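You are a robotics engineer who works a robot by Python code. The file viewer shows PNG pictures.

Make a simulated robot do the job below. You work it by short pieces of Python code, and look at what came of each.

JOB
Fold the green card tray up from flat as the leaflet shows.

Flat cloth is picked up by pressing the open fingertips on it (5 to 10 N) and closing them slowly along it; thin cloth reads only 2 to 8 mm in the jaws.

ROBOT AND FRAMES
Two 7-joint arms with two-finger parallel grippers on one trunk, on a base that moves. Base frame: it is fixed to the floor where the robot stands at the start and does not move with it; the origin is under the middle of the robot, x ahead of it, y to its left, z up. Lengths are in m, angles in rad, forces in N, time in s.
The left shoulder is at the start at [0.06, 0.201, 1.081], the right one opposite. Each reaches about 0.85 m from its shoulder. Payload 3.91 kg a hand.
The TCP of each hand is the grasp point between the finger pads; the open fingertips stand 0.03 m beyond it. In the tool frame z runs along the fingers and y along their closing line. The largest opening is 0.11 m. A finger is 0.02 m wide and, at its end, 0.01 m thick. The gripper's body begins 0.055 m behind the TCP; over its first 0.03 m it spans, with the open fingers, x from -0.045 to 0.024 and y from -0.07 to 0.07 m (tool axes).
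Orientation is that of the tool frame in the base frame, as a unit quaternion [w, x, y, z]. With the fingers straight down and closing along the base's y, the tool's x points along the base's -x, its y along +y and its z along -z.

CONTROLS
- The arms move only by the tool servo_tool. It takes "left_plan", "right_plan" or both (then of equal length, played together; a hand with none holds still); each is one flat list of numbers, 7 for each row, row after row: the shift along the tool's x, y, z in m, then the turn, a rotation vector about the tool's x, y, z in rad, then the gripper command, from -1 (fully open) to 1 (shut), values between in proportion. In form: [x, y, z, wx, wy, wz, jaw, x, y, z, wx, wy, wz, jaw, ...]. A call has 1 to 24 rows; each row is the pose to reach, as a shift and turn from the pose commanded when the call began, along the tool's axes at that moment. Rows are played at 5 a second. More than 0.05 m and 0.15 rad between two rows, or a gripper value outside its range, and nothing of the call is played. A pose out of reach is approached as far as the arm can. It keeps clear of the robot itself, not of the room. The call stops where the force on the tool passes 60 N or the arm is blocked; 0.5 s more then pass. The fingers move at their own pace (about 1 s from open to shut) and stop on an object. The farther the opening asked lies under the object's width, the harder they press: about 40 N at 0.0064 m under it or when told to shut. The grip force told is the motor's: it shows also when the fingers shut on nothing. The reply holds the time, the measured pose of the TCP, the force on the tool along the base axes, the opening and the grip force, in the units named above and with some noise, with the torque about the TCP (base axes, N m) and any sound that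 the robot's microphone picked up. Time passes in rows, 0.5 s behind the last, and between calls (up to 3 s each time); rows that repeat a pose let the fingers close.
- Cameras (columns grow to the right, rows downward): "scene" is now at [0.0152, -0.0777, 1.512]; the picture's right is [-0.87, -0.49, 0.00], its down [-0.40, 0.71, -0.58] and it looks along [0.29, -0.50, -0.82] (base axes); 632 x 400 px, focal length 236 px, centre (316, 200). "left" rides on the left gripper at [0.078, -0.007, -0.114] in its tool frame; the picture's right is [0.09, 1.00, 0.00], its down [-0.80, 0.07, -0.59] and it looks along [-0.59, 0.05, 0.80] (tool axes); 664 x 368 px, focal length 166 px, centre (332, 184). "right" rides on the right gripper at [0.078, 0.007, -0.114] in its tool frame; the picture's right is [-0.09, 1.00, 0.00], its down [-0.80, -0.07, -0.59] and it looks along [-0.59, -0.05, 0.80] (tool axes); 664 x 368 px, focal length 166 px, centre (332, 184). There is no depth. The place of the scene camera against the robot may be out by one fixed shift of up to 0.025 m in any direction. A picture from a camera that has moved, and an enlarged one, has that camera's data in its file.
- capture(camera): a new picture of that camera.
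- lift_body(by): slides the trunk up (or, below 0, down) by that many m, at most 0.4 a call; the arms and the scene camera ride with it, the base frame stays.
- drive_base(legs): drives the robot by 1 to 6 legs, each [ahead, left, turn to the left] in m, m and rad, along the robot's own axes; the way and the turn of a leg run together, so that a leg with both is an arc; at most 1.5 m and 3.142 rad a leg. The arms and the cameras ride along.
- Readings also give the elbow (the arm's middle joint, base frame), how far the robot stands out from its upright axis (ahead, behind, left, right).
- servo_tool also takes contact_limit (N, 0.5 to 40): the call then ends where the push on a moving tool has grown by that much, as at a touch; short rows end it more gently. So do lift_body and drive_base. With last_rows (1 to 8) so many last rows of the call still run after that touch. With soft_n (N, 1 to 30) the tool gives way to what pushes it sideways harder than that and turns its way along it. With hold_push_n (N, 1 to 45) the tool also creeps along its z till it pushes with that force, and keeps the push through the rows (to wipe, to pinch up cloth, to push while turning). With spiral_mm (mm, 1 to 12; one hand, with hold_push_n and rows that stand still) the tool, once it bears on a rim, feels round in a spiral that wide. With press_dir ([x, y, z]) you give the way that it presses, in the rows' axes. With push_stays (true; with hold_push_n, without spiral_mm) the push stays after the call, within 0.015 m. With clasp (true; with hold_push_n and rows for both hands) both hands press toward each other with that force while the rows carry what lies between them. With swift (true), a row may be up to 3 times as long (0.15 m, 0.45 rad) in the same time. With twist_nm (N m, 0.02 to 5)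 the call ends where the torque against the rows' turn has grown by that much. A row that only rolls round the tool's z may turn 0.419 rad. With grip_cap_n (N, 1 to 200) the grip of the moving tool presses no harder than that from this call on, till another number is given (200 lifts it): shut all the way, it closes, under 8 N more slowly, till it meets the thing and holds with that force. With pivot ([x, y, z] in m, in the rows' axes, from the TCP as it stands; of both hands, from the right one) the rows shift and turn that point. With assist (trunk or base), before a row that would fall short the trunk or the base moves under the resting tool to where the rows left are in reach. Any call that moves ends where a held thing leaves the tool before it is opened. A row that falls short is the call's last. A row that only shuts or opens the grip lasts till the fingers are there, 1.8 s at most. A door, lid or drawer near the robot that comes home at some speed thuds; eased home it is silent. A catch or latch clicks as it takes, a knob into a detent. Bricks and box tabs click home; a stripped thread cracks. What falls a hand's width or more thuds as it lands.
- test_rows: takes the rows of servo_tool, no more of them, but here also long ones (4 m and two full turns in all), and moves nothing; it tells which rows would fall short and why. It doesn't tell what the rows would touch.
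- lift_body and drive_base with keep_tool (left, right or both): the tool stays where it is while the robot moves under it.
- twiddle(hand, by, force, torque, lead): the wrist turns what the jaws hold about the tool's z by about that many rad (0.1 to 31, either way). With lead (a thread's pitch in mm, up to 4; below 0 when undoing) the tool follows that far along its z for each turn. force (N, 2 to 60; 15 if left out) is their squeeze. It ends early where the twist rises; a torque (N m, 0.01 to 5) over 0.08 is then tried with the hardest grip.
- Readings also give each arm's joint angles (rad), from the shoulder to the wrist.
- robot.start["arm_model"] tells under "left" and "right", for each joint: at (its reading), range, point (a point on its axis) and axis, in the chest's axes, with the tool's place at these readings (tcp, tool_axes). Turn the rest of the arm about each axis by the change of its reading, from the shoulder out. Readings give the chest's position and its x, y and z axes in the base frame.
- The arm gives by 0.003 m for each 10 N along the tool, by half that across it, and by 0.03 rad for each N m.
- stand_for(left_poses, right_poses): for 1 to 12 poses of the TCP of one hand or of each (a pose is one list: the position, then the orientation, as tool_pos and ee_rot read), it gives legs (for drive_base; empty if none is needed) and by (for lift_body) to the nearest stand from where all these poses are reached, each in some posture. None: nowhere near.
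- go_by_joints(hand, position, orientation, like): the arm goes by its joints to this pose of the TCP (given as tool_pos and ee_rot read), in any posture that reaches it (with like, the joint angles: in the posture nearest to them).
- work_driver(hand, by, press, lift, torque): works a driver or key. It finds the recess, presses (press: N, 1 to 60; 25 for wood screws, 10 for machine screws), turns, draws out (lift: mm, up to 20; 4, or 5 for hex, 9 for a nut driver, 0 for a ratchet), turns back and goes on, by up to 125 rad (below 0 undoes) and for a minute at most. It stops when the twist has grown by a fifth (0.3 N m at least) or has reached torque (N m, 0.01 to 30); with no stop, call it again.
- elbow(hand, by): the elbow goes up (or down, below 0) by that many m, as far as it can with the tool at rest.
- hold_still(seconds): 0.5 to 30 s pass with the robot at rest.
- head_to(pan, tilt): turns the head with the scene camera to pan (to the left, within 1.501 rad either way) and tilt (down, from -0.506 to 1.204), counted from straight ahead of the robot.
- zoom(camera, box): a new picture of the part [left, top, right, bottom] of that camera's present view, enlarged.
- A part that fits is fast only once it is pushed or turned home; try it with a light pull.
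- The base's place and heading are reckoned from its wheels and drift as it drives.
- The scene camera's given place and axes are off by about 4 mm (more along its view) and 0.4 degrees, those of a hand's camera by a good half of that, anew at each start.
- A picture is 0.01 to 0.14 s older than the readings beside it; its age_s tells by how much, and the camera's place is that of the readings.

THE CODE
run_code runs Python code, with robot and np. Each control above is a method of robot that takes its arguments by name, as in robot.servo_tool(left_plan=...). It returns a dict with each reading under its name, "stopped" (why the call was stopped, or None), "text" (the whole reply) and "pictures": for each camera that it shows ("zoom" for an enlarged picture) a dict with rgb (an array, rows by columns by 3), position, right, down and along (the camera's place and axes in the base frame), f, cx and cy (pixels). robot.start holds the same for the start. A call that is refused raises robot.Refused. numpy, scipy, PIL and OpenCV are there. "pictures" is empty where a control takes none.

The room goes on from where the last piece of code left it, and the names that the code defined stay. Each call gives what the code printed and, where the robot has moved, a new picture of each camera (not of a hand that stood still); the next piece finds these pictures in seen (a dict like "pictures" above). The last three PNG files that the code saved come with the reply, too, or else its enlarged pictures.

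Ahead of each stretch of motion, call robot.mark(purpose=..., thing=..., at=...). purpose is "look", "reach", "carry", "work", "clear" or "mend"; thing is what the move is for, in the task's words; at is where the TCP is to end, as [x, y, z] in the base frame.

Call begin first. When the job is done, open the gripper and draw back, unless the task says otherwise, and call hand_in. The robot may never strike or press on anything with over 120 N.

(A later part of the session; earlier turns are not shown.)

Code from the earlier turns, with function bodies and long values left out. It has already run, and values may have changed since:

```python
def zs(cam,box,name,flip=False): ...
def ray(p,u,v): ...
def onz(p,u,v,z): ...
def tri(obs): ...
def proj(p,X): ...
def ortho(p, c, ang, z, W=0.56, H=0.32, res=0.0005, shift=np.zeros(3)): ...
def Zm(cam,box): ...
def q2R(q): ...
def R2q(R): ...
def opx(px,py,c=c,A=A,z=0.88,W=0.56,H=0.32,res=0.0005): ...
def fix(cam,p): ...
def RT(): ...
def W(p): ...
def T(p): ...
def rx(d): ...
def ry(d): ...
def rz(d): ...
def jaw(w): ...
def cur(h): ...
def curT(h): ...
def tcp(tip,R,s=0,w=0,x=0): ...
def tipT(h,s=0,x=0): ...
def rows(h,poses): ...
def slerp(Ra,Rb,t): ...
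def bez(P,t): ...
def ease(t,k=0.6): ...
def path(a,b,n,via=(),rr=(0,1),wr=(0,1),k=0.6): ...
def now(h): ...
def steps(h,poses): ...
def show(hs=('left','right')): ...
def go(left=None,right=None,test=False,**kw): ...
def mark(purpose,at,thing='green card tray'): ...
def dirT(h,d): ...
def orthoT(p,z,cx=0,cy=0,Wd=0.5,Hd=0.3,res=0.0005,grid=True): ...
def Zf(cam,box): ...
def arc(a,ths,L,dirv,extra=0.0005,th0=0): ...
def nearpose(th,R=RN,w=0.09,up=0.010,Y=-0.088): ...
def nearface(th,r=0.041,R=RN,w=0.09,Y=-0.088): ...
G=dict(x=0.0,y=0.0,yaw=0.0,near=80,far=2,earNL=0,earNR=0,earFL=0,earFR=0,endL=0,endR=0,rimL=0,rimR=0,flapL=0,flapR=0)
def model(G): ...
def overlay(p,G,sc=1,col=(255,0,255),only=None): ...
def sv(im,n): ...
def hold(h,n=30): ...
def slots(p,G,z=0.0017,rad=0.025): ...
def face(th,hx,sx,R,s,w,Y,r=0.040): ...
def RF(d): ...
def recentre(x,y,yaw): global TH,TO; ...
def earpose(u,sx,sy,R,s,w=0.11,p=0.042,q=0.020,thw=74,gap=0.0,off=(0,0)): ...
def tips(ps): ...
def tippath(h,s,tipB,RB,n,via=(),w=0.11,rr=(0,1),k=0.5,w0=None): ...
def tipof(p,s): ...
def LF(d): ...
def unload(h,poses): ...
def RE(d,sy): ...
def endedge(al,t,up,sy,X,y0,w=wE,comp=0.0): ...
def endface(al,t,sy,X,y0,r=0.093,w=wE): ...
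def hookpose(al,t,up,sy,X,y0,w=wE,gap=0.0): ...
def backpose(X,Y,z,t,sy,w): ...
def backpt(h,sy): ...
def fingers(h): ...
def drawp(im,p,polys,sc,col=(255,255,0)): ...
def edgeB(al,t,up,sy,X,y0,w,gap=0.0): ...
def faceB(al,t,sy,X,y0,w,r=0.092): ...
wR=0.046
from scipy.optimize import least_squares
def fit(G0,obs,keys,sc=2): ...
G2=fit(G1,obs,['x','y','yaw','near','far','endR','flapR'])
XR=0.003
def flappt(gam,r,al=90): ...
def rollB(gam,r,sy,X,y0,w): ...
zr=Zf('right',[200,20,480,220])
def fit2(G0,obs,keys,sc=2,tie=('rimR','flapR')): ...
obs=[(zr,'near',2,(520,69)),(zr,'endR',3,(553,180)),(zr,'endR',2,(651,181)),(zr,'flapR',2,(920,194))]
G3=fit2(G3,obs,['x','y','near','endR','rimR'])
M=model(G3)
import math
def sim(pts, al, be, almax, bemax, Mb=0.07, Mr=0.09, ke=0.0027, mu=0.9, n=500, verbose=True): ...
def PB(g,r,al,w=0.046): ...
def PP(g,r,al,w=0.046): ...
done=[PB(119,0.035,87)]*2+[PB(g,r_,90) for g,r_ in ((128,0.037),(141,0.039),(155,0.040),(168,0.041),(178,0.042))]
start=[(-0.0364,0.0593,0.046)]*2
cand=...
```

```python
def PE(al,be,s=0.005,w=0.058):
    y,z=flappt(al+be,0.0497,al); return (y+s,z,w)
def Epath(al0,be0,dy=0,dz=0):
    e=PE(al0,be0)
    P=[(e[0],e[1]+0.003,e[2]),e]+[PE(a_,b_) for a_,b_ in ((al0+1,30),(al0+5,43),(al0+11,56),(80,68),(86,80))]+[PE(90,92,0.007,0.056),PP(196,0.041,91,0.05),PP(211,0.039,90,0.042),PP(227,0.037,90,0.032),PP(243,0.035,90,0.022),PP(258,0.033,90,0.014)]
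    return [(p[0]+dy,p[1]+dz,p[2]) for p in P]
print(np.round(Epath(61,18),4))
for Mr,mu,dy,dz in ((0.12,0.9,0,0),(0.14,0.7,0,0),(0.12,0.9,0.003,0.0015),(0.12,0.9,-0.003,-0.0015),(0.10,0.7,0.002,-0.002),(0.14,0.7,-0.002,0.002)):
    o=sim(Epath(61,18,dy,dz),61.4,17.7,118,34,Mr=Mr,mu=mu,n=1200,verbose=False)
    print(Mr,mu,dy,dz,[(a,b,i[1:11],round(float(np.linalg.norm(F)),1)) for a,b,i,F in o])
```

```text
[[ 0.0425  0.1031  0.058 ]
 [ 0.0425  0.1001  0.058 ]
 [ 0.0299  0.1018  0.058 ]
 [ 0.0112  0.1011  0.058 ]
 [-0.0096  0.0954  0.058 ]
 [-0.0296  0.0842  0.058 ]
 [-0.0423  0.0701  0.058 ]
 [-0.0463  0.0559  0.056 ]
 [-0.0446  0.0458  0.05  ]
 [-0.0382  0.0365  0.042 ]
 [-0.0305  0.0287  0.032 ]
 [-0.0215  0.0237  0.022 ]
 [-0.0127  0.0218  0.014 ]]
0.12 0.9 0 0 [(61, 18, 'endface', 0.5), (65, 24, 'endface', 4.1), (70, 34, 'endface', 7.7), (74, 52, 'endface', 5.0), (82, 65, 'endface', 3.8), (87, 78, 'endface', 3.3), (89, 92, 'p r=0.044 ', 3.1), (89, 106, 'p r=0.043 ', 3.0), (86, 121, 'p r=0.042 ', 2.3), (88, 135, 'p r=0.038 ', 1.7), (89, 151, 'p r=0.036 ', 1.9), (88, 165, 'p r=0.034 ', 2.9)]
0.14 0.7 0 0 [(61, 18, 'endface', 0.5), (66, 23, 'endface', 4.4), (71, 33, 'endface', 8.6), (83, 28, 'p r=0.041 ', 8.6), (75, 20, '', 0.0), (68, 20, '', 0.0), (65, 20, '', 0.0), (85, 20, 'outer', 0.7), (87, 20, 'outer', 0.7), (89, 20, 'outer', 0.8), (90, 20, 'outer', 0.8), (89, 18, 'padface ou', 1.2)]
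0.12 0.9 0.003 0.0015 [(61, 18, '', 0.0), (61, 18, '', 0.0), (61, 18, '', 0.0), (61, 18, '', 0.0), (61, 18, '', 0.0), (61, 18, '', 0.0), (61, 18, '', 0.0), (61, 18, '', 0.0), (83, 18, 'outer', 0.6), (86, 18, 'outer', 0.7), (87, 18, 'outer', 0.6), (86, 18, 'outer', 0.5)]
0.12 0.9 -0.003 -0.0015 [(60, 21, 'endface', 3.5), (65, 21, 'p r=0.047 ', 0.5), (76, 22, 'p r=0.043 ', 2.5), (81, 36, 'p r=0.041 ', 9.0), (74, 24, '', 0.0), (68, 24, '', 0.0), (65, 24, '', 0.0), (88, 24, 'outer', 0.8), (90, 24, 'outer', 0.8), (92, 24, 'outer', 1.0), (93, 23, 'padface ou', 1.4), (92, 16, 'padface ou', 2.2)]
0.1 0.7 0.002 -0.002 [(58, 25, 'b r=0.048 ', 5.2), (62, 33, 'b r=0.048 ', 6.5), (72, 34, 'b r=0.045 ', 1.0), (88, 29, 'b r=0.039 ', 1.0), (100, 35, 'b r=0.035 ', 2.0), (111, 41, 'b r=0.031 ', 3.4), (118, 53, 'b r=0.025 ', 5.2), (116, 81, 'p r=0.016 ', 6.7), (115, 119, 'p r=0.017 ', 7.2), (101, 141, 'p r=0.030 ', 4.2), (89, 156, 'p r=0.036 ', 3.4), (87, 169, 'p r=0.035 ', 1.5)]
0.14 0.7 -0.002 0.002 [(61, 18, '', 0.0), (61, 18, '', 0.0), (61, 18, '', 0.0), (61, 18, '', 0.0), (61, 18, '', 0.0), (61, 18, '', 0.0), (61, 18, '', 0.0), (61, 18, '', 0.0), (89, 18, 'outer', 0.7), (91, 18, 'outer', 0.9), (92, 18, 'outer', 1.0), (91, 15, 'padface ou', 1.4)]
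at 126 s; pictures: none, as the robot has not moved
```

```python
def Fpath(al0,be0,dy=0,dz=0):
    P=[PB(al0+be0-6,0.041,al0-4),PB(al0+be0+10,0.041,al0+8)]+[PB(g,0.041,a_) for g,a_ in ((128,74),(143,83),(157,89),(170,92))]+[PB(181,0.043,92),PP(195,0.035,91),PP(210,0.035,90,0.040),PP(226,0.035,90,0.031),PP(243,0.034,90,0.022),PP(258,0.033,90,0.014)]
    return [(p[0]+dy,p[1]+dz,p[2]) for p in P]
print(np.round(Fpath(55,47),4))
for Mr,mu,dy,dz,bm in ((0.12,0.9,0,0,90),(0.14,0.7,0,0,90),(0.12,0.9,0.003,0.002,80),(0.12,0.9,-0.003,-0.002,80),(0.10,0.7,0.002,-0.002,90),(0.14,0.7,-0.002,0.002,75)):
    o=sim(Fpath(55,47,dy,dz),55,bm*.52,106,bm,Mr=Mr,mu=mu,n=1200,verbose=False)
    print(Mr,mu,dy,dz,[(a,b,i[1:11],round(float(np.linalg.norm(F)),1)) for a,b,i,F in o])
```

```text
[[ 0.04    0.0873  0.046 ]
 [ 0.0185  0.091   0.046 ]
 [-0.0021  0.0891  0.046 ]
 [-0.0188  0.0829  0.046 ]
 [-0.0302  0.0743  0.046 ]
 [-0.0363  0.065   0.046 ]
 [-0.0395  0.0569  0.046 ]
 [-0.0389  0.0481  0.046 ]
 [-0.0351  0.0391  0.04  ]
 [-0.0296  0.0306  0.031 ]
 [-0.0211  0.0246  0.022 ]
 [-0.0127  0.0218  0.014 ]]
0.12 0.9 0 0 [(62, 50, 'b r=0.042 ', 0.3), (73, 55, 'b r=0.042 ', 0.5), (82, 61, 'b r=0.041 ', 0.9), (89, 68, 'b r=0.041 ', 1.6), (92, 77, 'b r=0.041 ', 2.3), (94, 86, 'b r=0.041 ', 3.2), (94, 100, 'p r=0.032 ', 3.9), (93, 117, 'p r=0.032 ', 3.8), (93, 134, 'p r=0.033 ', 4.2), (91, 151, 'p r=0.033 ', 4.9), (89, 165, 'p r=0.033 ', 3.7)]
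0.14 0.7 0 0 [(62, 50, 'b r=0.042 ', 0.3), (73, 55, 'b r=0.042 ', 0.6), (83, 60, 'b r=0.041 ', 1.1), (89, 68, 'b r=0.041 ', 1.9), (92, 77, 'b r=0.041 ', 2.7), (94, 86, 'b r=0.041 ', 3.8), (95, 99, 'p r=0.032 ', 4.6), (93, 116, 'p r=0.032 ', 4.4), (93, 134, 'p r=0.033 ', 4.7), (91, 151, 'p r=0.034 ', 5.1), (89, 165, 'p r=0.034 ', 3.2)]
0.12 0.9 0.003 0.002 [(63, 45, 'b r=0.042 ', 0.3), (72, 52, 'b r=0.042 ', 0.8), (81, 59, 'b r=0.042 ', 1.5), (86, 67, 'b r=0.042 ', 2.4), (89, 78, 'b r=0.042 ', 3.3), (90, 87, 'b r=0.042 ', 3.5), (90, 100, 'p r=0.032 ', 3.9), (89, 118, 'p r=0.033 ', 3.8), (88, 135, 'p r=0.033 ', 3.9), (86, 152, 'p r=0.033 ', 2.9), (85, 167, 'p r=0.032 ', 2.1)]
0.12 0.9 -0.003 -0.002 [(67, 46, 'b r=0.037 ', 0.4), (79, 49, 'b r=0.037 ', 0.7), (89, 53, 'b r=0.037 ', 0.9), (96, 61, 'b r=0.037 ', 1.6), (99, 70, 'b r=0.037 ', 2.6), (102, 80, 'b r=0.037 ', 3.9), (102, 95, 'p r=0.028 ', 4.4), (102, 114, 'p r=0.028 ', 4.5), (103, 133, 'p r=0.029 ', 5.2), (97, 150, 'p r=0.034 ', 4.7), (92, 163, 'p r=0.035 ', 3.8)]
0.1 0.7 0.002 -0.002 [(61, 51, 'b r=0.040 ', 0.3), (72, 57, 'b r=0.040 ', 0.5), (81, 63, 'b r=0.040 ', 0.9), (88, 71, 'b r=0.039 ', 1.5), (91, 80, 'b r=0.039 ', 2.1), (94, 90, 'b r=0.039 ', 3.1), (94, 104, 'p r=0.030 ', 3.4), (94, 122, 'p r=0.031 ', 3.6), (95, 139, 'p r=0.032 ', 3.9), (88, 155, 'p r=0.036 ', 3.3), (87, 169, 'p r=0.035 ', 1.6)]
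0.14 0.7 -0.002 0.002 [(67, 43, 'b r=0.041 ', 0.4), (78, 47, 'b r=0.041 ', 0.7), (87, 52, 'b r=0.041 ', 1.3), (94, 58, 'b r=0.040 ', 2.2), (97, 68, 'b r=0.039 ', 3.4), (99, 77, 'b r=0.039 ', 4.3), (98, 91, 'b r=0.039 ', 4.8), (97, 110, 'p r=0.030 ', 4.7), (96, 129, 'p r=0.031 ', 5.0), (93, 147, 'p r=0.032 ', 5.4), (91, 162, 'p r=0.032 ', 3.4)]
at 126 s; pictures: none, as the robot has not moved
```

```python
yR=0.1065
pr=[backpose(XR,-(yR+y),z,0,-1,w) for y,z,w in ((-0.045,0.070,0.052),(-0.041,0.082,0.062),(-0.033,0.094,0.072),(-0.022,0.104,0.080),(-0.012,0.112,0.080))]
mark('mend',pr[-1][0])
go(right=pr)
zr=Zf('right',[200,20,480,220])
G3.update(endR=61,rimR=9,flapR=9,earNR=85,earFR=85,near=71,far=73,x=0.002,y=-0.002)
sv(drawp(overlay(zr,G3,2),zr,fingers('right'),2),'a'); sv(Zf('scene',[290,165,390,235])['rgb'],'b')
```

```text
right tip [   3.5 -145.6  111.2] w 0.0798 g 0.1 F [-0.2 -1.2 -0.4] M [-0.03 -0.01 -0.04] z [ 0.001 -0.002 -1.   ] y [-0.004  1.    -0.002]
t 127.8 stopped None ["right joints allow a turn about the tool's z of: [3.665, -4.189]"]
at 128 s; pictures: scene, right, a.png, b.png
```

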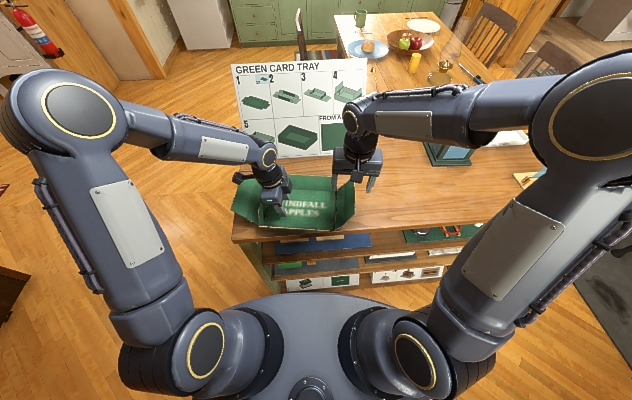

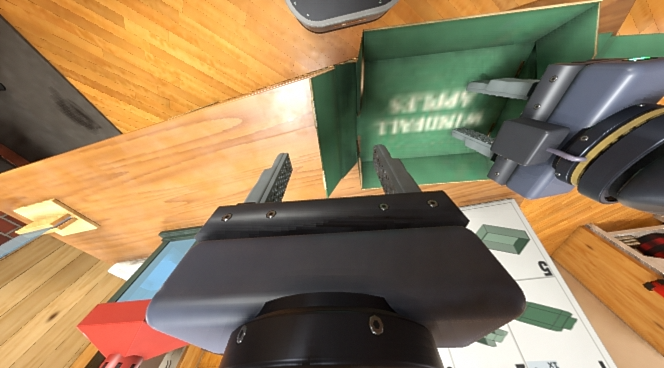

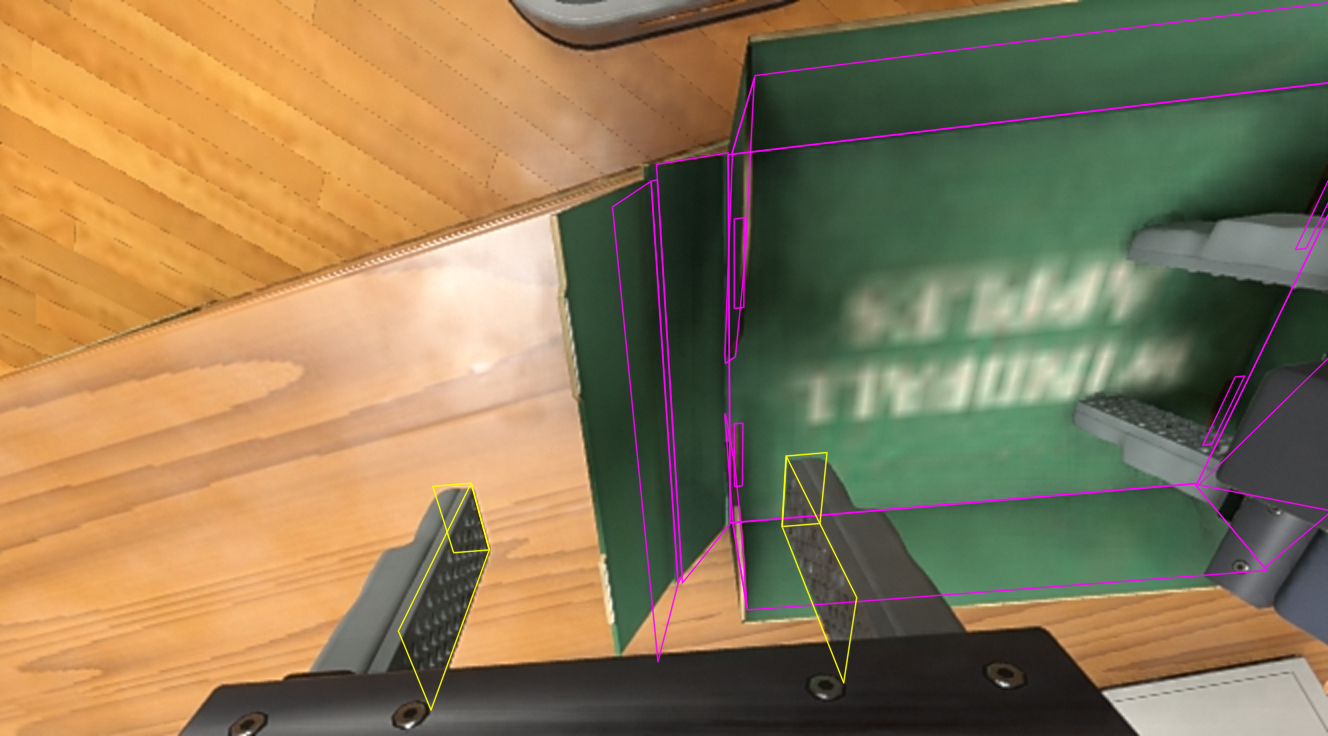

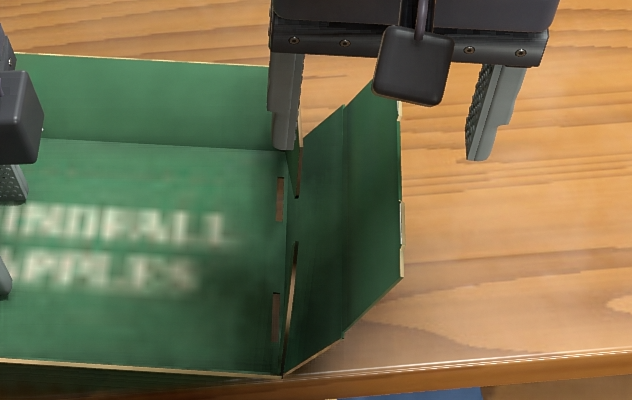

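```python
obs=[(zr,'near',2,(750,42)),(zr,'far',2,(745,619)),(zr,'endR',3,(731,152)),(zr,'endR',2,(647,165)),(zr,'flapR',2,(559,215)),(zr,'flapR',1,(622,654)),(zr,'endR',1,(679,577))]
G3=fit2(G3,obs,['x','y','near','far','endR','rimR'])
sv(drawp(overlay(zr,G3,2),zr,fingers('right'),2),'a')
zl=Zf('left',[130,0,530,220]); sv(overlay(zl,dict(G,near=G3['near'],far=G3['far']),2),'b')
sv(Zf('scene',[225,150,385,250])['rgb'],'c')
```

```text
{'x': 0.002, 'y': -0.0021, 'near': 62.6924, 'far': 64.3827, 'endR': 58.1316, 'rimR': 4.8415} [ 3. -0.  1.  0. -3.  1.  1.  0. -1. -3.  1.  2. -3.  5.]
at 128 s; pictures: a.png, b.png, c.png
```

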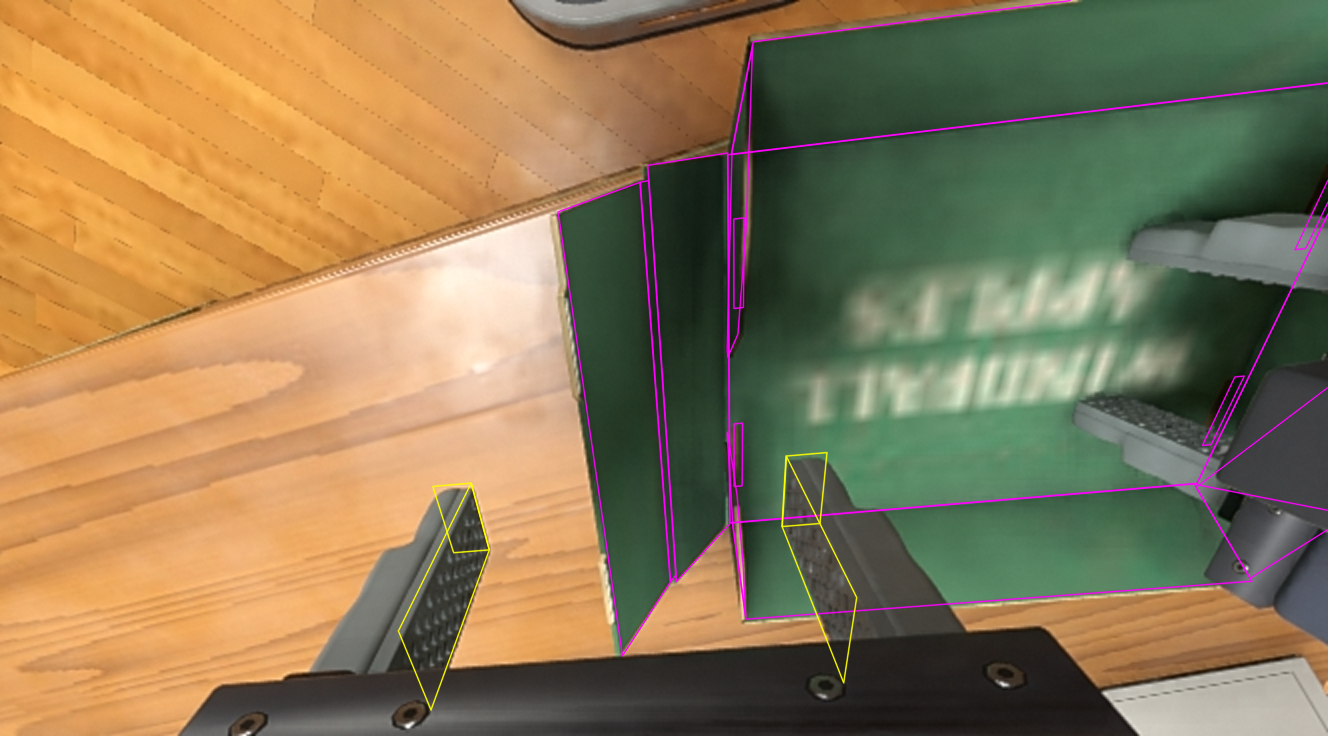

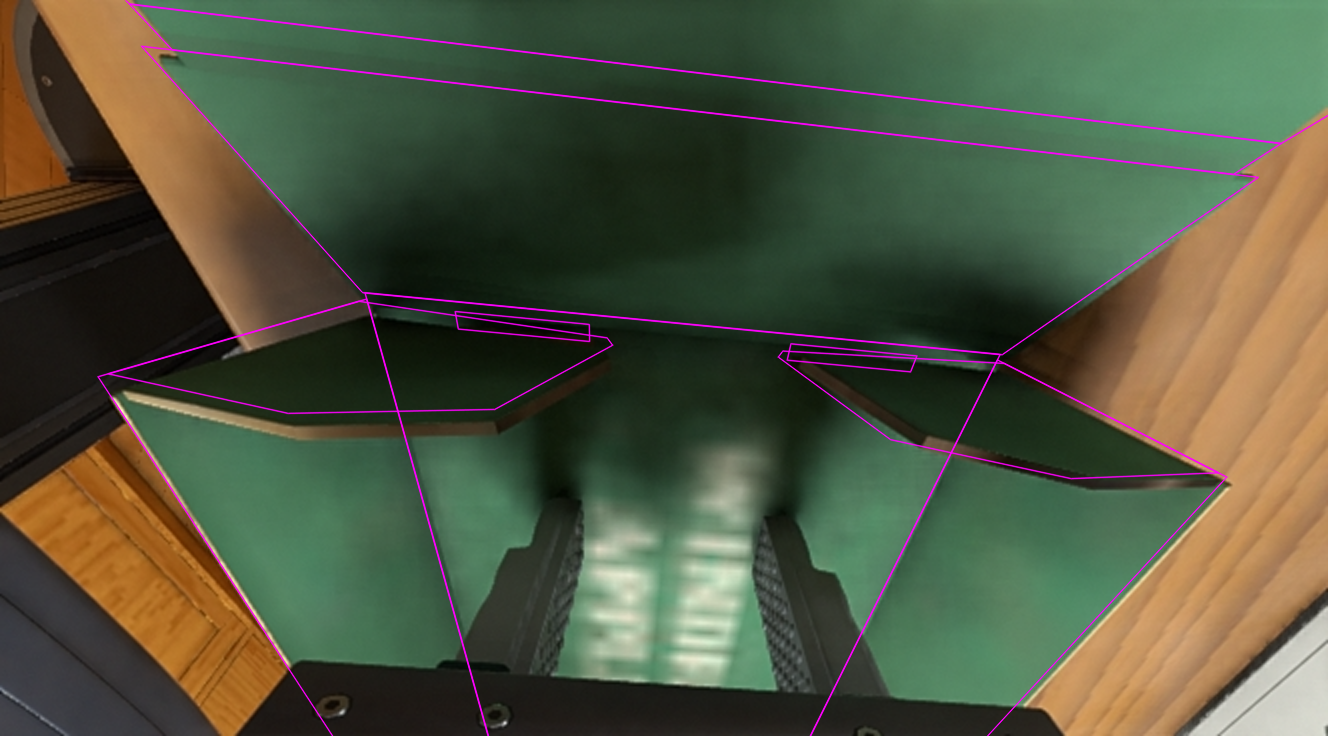

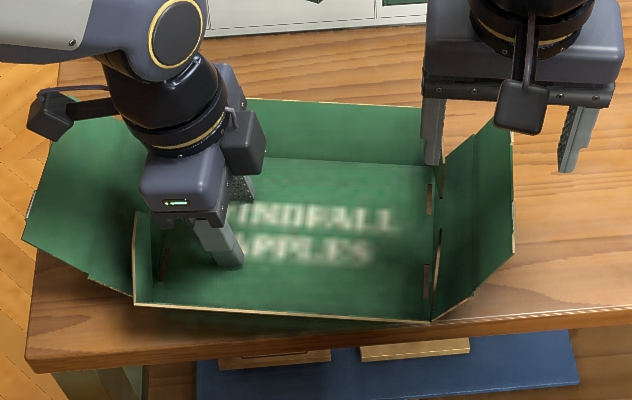

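```python
def pinch(al,gam,sy,X,y0,w,r=0.022):
    g=np.radians(gam); y,z=flappt(gam,r,al)-0.00085*np.array([np.sin(g),-np.cos(g)])
    R=RE(90-gam,sy); return (tcp([X,sy*(y0+y),z],R),R,w)
XR=0.002
a=now('right')
C0=pinch(58,78,-1,XR,yR,0.003)
p1=path(a,C0,6,via=[C0[0]+np.array([0,-0.008,0.02])],wr=(0,1),k=0.2)
p1=[(p,R,w) for (p,R,_),w in zip(p1,(0.07,0.055,0.04,0.025,0.012,0.003))]+[C0]
p2=[pinch(al,g,-1,XR,yR,0.003) for al,g in ((54,83),(46,89),(37,95),(27,100),(18,104),(12,107))]
tips(p1+p2); go(right=p1+p2,test=True)
```

```text
[ 0.003 -0.112  0.106] [ 0.003 -0.182  0.104]
[ 0.003 -0.12   0.1  ] [ 0.003 -0.175  0.097]
[ 0.002 -0.128  0.093] [ 0.002 -0.167  0.089]
[ 0.002 -0.134  0.086] [ 0.002 -0.159  0.082]
[ 0.002 -0.138  0.078] [ 0.002 -0.15   0.076]
[ 0.002 -0.139  0.072] [ 0.002 -0.142  0.071]
[ 0.002 -0.139  0.072] [ 0.002 -0.142  0.071]
[ 0.002 -0.14   0.07 ] [ 0.002 -0.143  0.07 ]
[ 0.002 -0.144  0.065] [ 0.002 -0.147  0.065]
[ 0.002 -0.147  0.059] [ 0.002 -0.15   0.059]
[ 0.002 -0.15   0.051] [ 0.002 -0.153  0.051]
[ 0.002 -0.152  0.042] [ 0.002 -0.155  0.043]
[ 0.002 -0.153  0.037] [ 0.002 -0.155  0.038]
[(np.float64(0.0085), np.float64(0.105))]
every row is in reach
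at 128 s; pictures: scene
```

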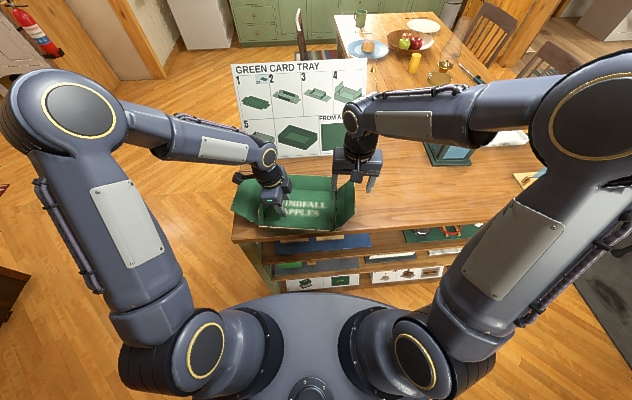

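```python
mark('reach',C0[0])
go(right=p1)
mark('work',p2[-1][0])
go(right=p2); show(['left'])
zr=Zf('right',[200,20,480,220])
sv(drawp(overlay(zr,dict(G3,endR=12,rimR=47.5,flapR=47.5),2),zr,fingers('right'),2),'a'); sv(Zf('scene',[290,165,390,235])['rgb'],'b')
```

```text
right tip [   1.  -141.7   73.3] w 0.003 g 1.0 F [-0.9 -0.1 -0.1] M [-0.01  0.    0.  ] z [-0.005  0.202 -0.979] y [0.002 0.979 0.202]
t 129.9 stopped None ["right joints allow a turn about the tool's z of: [3.665, -4.189]"]
right tip [   3.4 -151.8   34.4] w 0.003 g 1.9 F [-1.7 -1.1  2.3] M [-0.02 -0.05  0.01] z [ 0.005 -0.292 -0.957] y [ 0.005  0.957 -0.292]
t 131.4 stopped None ["right joints allow a turn about the tool's z of: [3.491, -4.363]"]
left tip [ 0.8 47.5  2.4] w 0.0502 g 0.2 F [-2.7  0.4 23.3] M [0.11 0.19 0.18] z [ 0.001 -0.159 -0.987] y [ 1.    -0.003  0.001]
t 131.4 stopped None ["right joints allow a turn about the tool's z of: [3.491, -4.363]"]
at 132 s; pictures: scene, right, a.png, b.png
```

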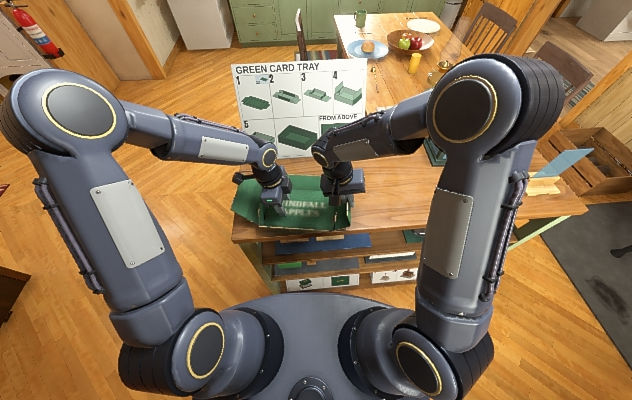

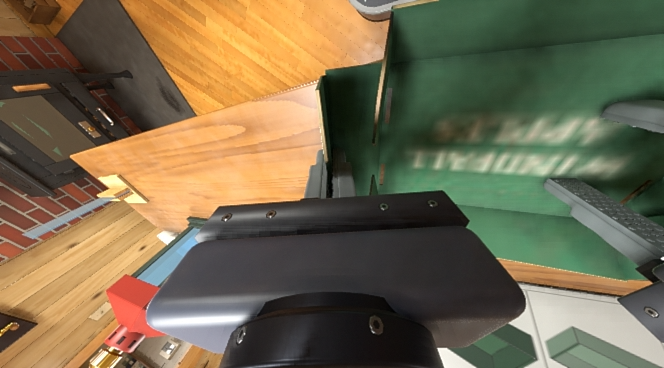

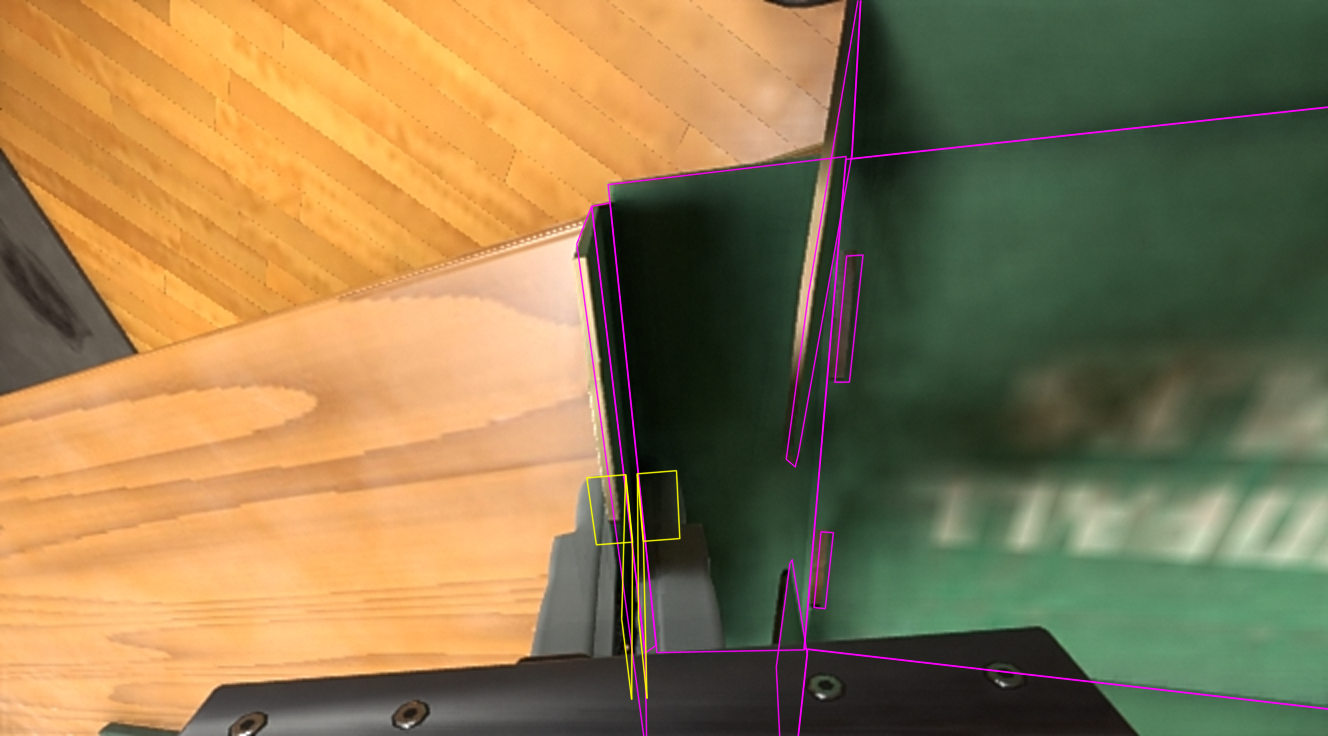

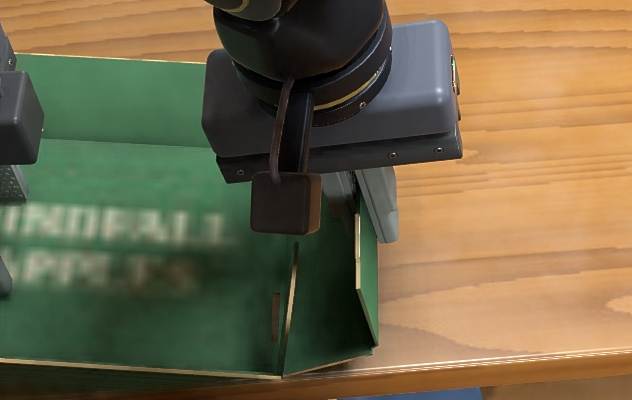

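```python
p3=[pinch(al,g,-1,XR,yR,w) for al,g,w in ((21,104,0.003),(33,98,0.003),(42,91,0.012))]
top=backpose(XR,-(yR+0.056),0.103,0,-1,wR)
p3+=path(p3[-1],top,6,via=[p3[-1][0]+np.array([0,0,0.045]),top[0]+np.array([0,0.02,0.012])],wr=(0,0.55),k=0.2)
tips(p3)
mark('clear',top[0])
go(right=p3)
zr=Zf('right',[200,20,480,220])
G3.update(endR=43,rimR=23,flapR=23)
sv(drawp(overlay(zr,G3,2),zr,fingers('right'),2),'a'); sv(Zf('scene',[290,165,390,235])['rgb'],'b')
```

```text
[ 0.002 -0.151  0.045] [ 0.002 -0.154  0.046]
[ 0.002 -0.148  0.056] [ 0.002 -0.151  0.056]
[ 0.002 -0.141  0.062] [ 0.002 -0.153  0.063]
[ 0.002 -0.138  0.08 ] [ 0.002 -0.16   0.08 ]
[ 0.002 -0.138  0.095] [ 0.002 -0.171  0.095]
[ 0.002 -0.142  0.104] [ 0.002 -0.185  0.104]
[ 0.002 -0.152  0.108] [ 0.002 -0.198  0.108]
[ 0.002 -0.163  0.107] [ 0.002 -0.209  0.107]
[ 0.002 -0.173  0.103] [ 0.002 -0.218  0.103]
right tip [   1.2 -196.3  104.2] w 0.0465 g 0.2 F [0.4 0.1 0.9] M [ 0.02  0.02 -0.02] z [-0.002  0.001 -1.   ] y [0.004 1.    0.001]
t 133.8 stopped None ["right joints allow a turn about the tool's z of: [3.84, -4.189]"]
at 134 s; pictures: scene, right, a.png, b.png
```

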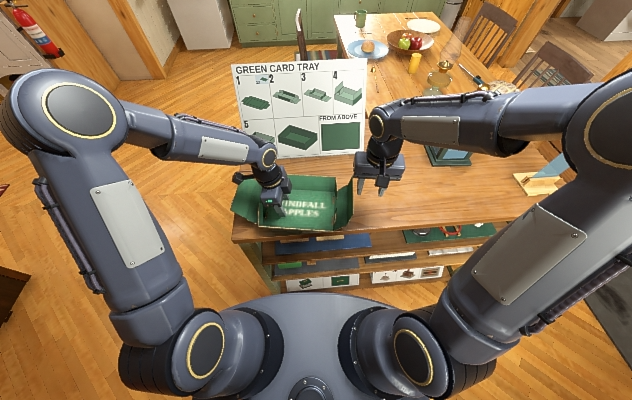

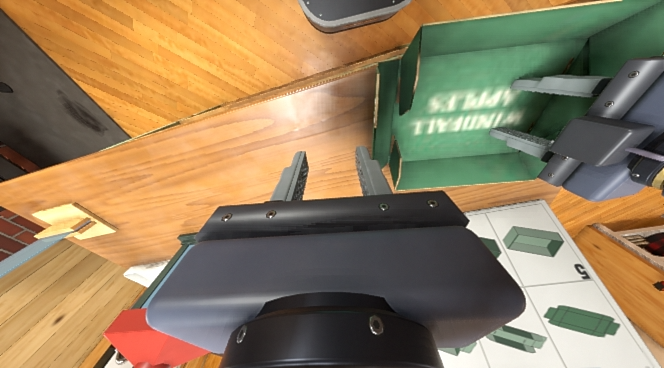

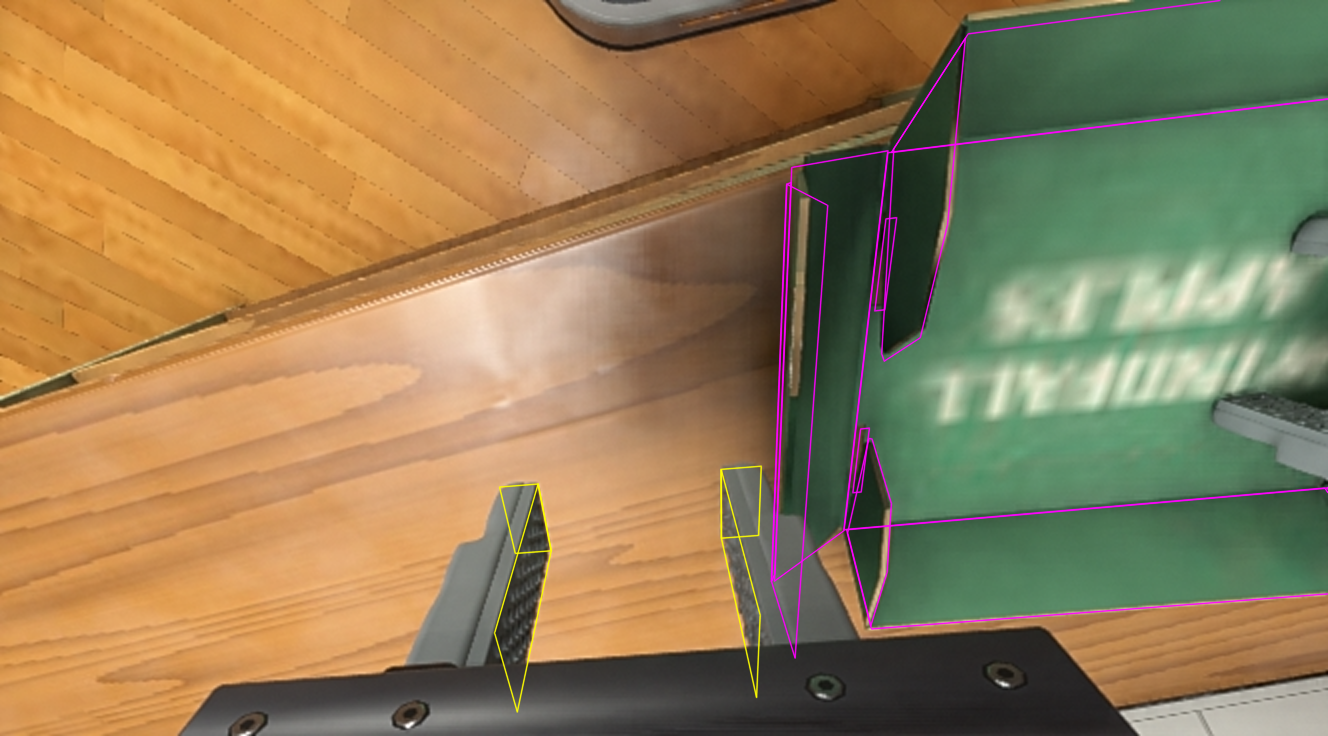

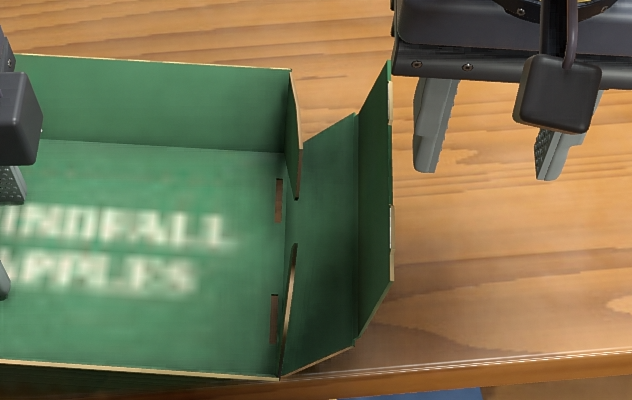

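```python
def rollB2(gam,al,r,sy,X,y0,w):
    y,z=flappt(gam,r,al); return backpose(X,sy*(y0+y),z,0,sy,w)
S0=backpose(XR,-(yR+0.054),0.083,0,-1,wR)
a=now('right')
pr=[backpose(XR,-(yR+0.058),0.093,0,-1,wR),S0]+[rollB2(g,al,r_,-1,XR,yR,wR) for g,al,r_ in ((88,50,0.041),(101,59,0.041),(115,68,0.041),(129,77,0.041),(143,84,0.041),(157,89,0.0415),(169,91,0.042),(179,91,0.043))]
mark('work',pr[-1][0])
go(right=pr); show(['left'])
print(backpt('right',-1))
zr=Zf('right',[200,20,480,220])
G3.update(endR=91,rimR=44,flapR=44,near=72,far=72)
sv(drawp(overlay(zr,G3,2),zr,fingers('right'),2),'a'); sv(Zf('scene',[290,165,390,235])['rgb'],'b')
```

```text
right tip [  2.6 -89.9  60.4] w 0.0465 g 0.7 F [-2.1  1.   7.8] M [0.27 0.08 0.03] z [-0.002  0.008 -1.   ] y [-0.007  1.     0.008]
t 136.2 stopped None ["right joints allow a turn about the tool's z of: [3.491, -4.363]"]
left tip [ 1.2 48.1  3.7] w 0.0502 g 0.2 F [-2.3  1.8 25.4] M [0.17 0.21 0.  ] z [ 0.001 -0.154 -0.988] y [ 1.    -0.005  0.002]
t 136.2 stopped None ["right joints allow a turn about the tool's z of: [3.491, -4.363]"]
[ 0.00240665 -0.05667753  0.0606556 ]
at 136 s; pictures: scene, right, a.png, b.png
```

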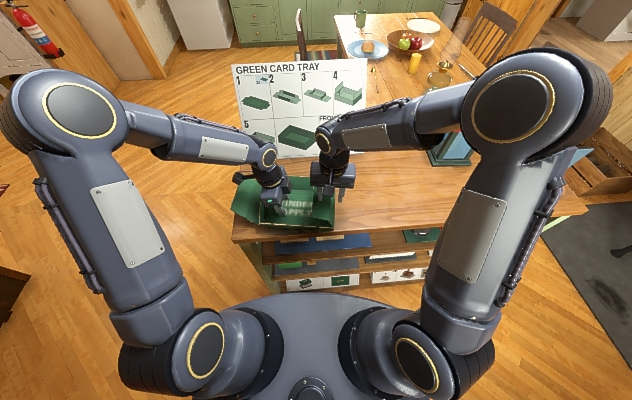

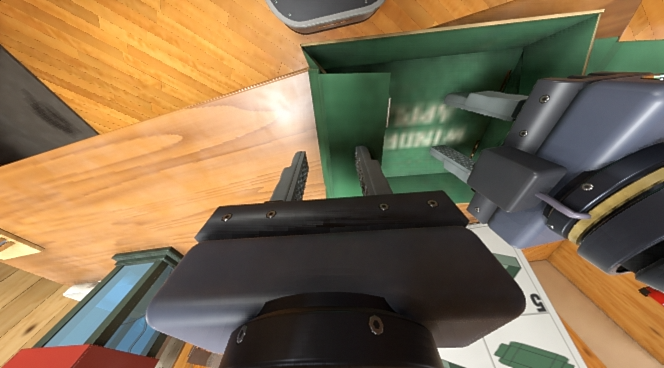

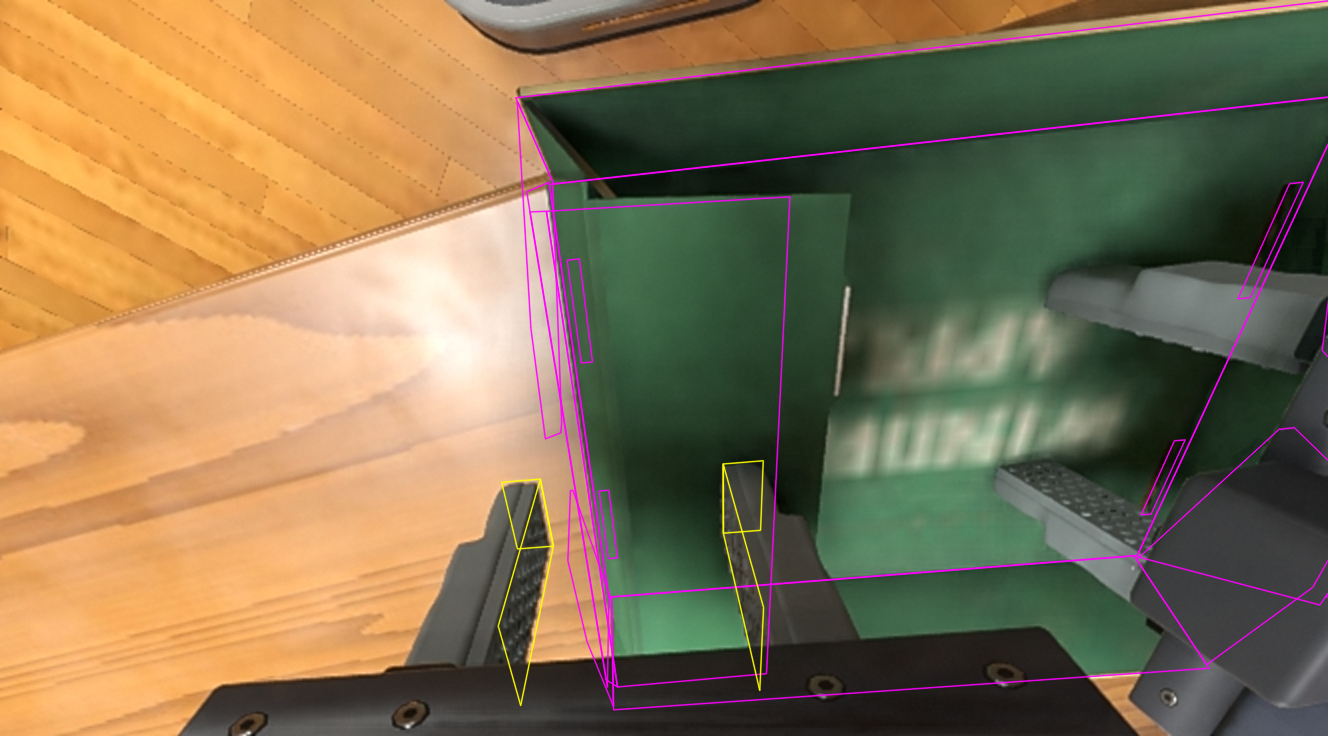

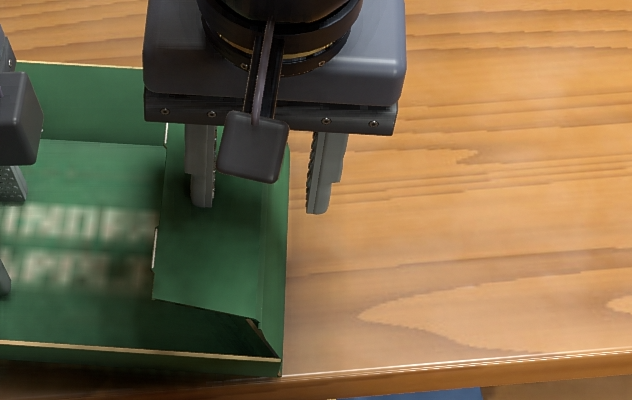

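```python
obs=[(zr,'near',2,(520,96)),(zr,'endR',3,(552,181)),(zr,'endR',2,(587,183)),(zr,'flapR',2,(850,195))]
G3=fit2(G3,obs,['x','y','near','endR','rimR'])
G3.update(earNR=112,earFR=112)
M=model(G3); print(M['rimR'][:,1:].round(4),M['flapR'][:,1:].round(4)); print(tipT('right',1),tipT('right',-1))
z3=Zf('right',[290,30,400,110])
sv(overlay(z3,G3,2),'a')
zl=Zf('left',[130,0,530,220]); sv(overlay(zl,dict(G,near=71,far=73),2),'b')
sv(Zf('scene',[305,195,350,235])['rgb'],'c')
```

```text
{'x': 0.0022, 'y': -0.0013, 'near': 71.5138, 'endR': 103.5175, 'rimR': 37.4159} [-0.  0.  0.  2. -1.  3.  1. -4.]
[[-0.0929  0.0523]
 [-0.0886  0.0557]
 [-0.0899  0.0557]
 [-0.0942  0.0523]] [[-0.0886  0.0557]
 [-0.0396  0.0571]
 [-0.0409  0.0571]
 [-0.0899  0.0557]]
[ 0.00247213 -0.06667702  0.06057902] [ 0.00277661 -0.11317466  0.0602229 ]
at 136 s; pictures: a.png, b.png, c.png
```

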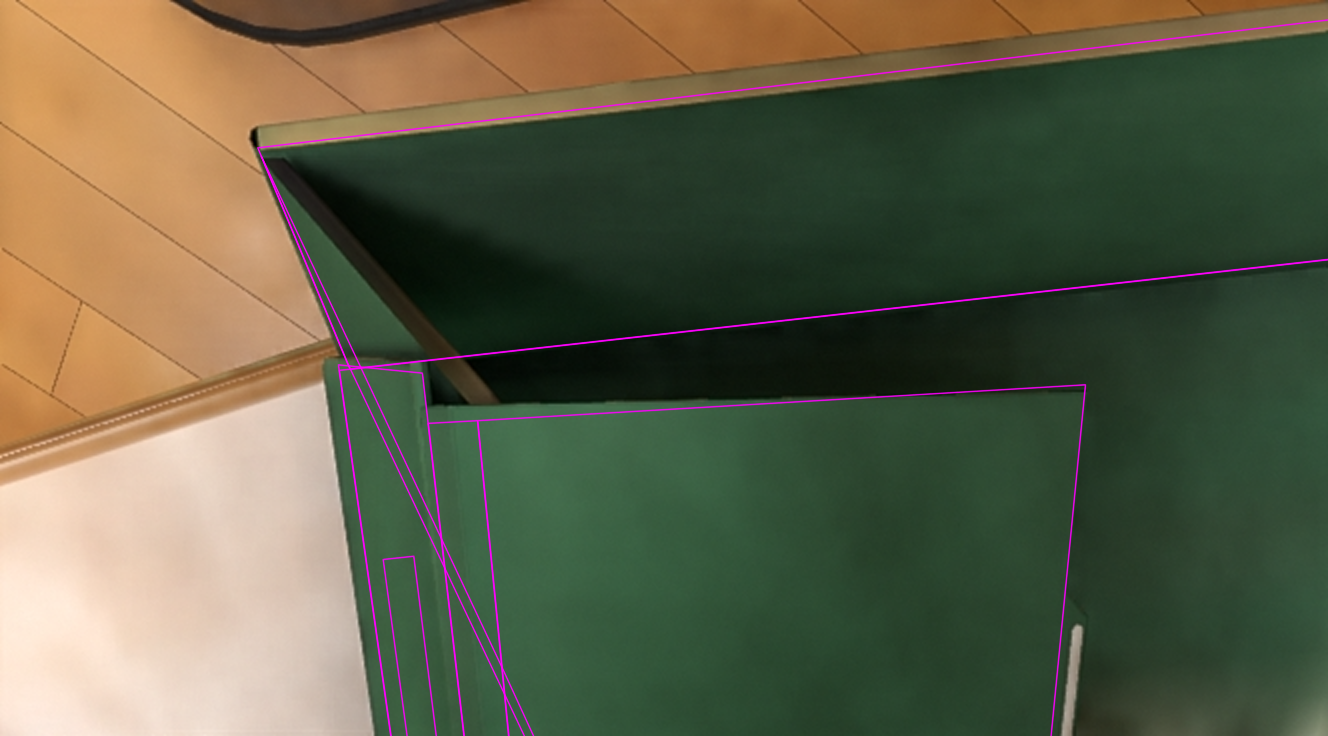

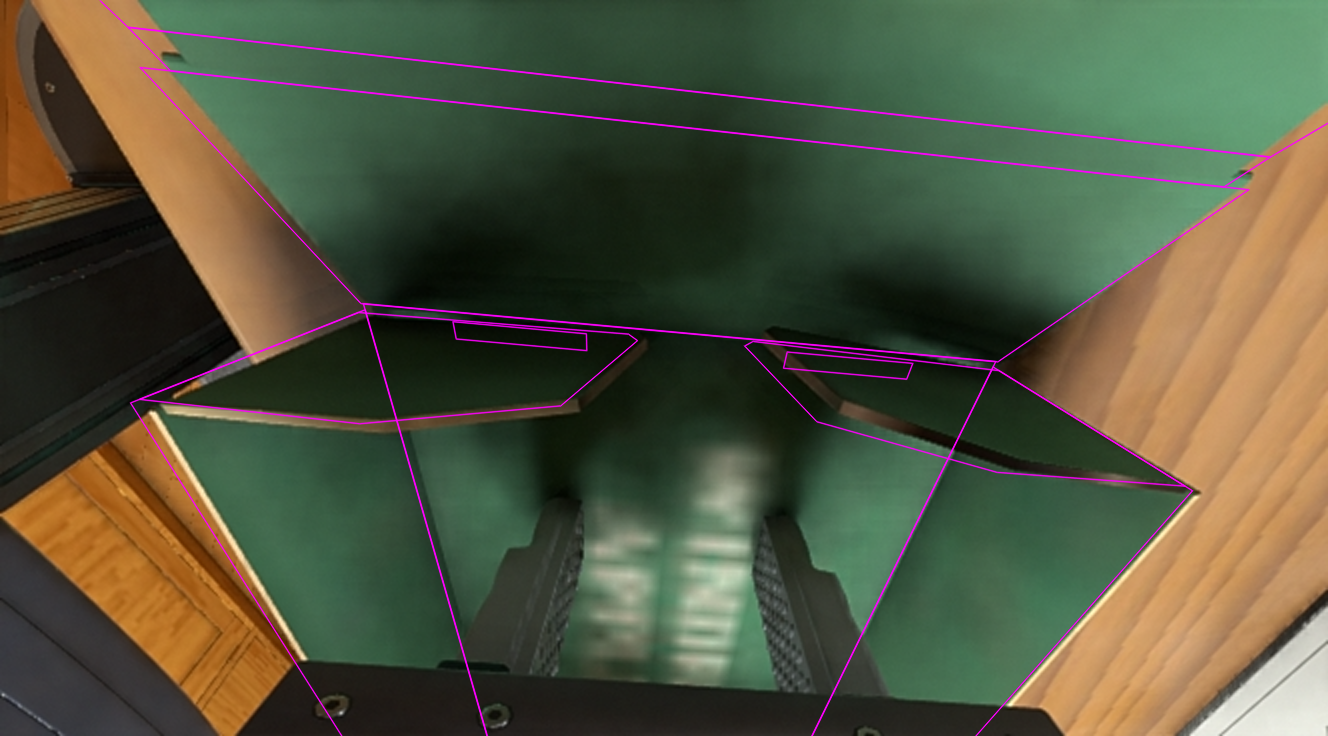

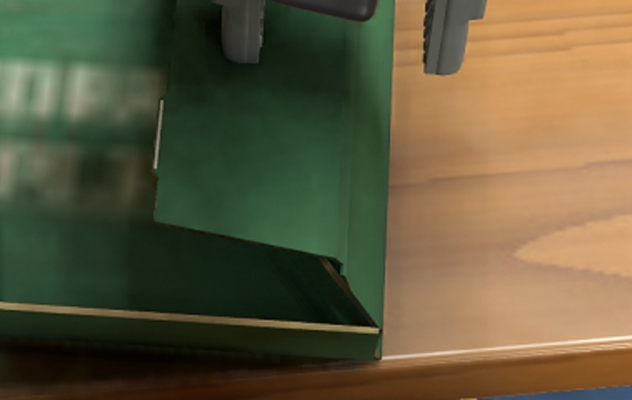

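```python
a=now('right')
pr=[(a[0]+np.array([0,-dy,dz]),a[1],wR) for dy,dz in ((0.004,0.0005),(0.009,0.001),(0.013,0.0015),(0.016,0.002))]
mark('work',pr[-1][0])
go(right=pr); show(['left'])
print(backpt('right',-1))
zr=Zf('right',[200,20,480,220])
G3.update(endR=87,rimR=45,flapR=45,earNR=95,earFR=95)
sv(drawp(overlay(zr,G3,2),zr,fingers('right'),2),'a'); sv(Zf('scene',[305,185,355,235])['rgb'],'b')
```

```text
right tip [   1.2 -105.3   62.2] w 0.0469 g 1.9 F [1.4 3.6 7.8] M [ 0.39 -0.02  0.  ] z [ 0.004  0.014 -1.   ] y [-0.007  1.     0.014]
t 137.2 stopped None ["right joints allow a turn about the tool's z of: [3.491, -4.363]"]
left tip [ 1.2 47.9  3.7] w 0.0502 g 0.2 F [-3.3  0.9 25.1] M [0.18 0.2  0.07] z [ 0.001 -0.159 -0.987] y [ 1.    -0.005  0.002]
t 137.2 stopped None ["right joints allow a turn about the tool's z of: [3.491, -4.363]"]
[ 0.00097465 -0.07183044  0.06266438]
at 137 s; pictures: scene, right, a.png, b.png
```

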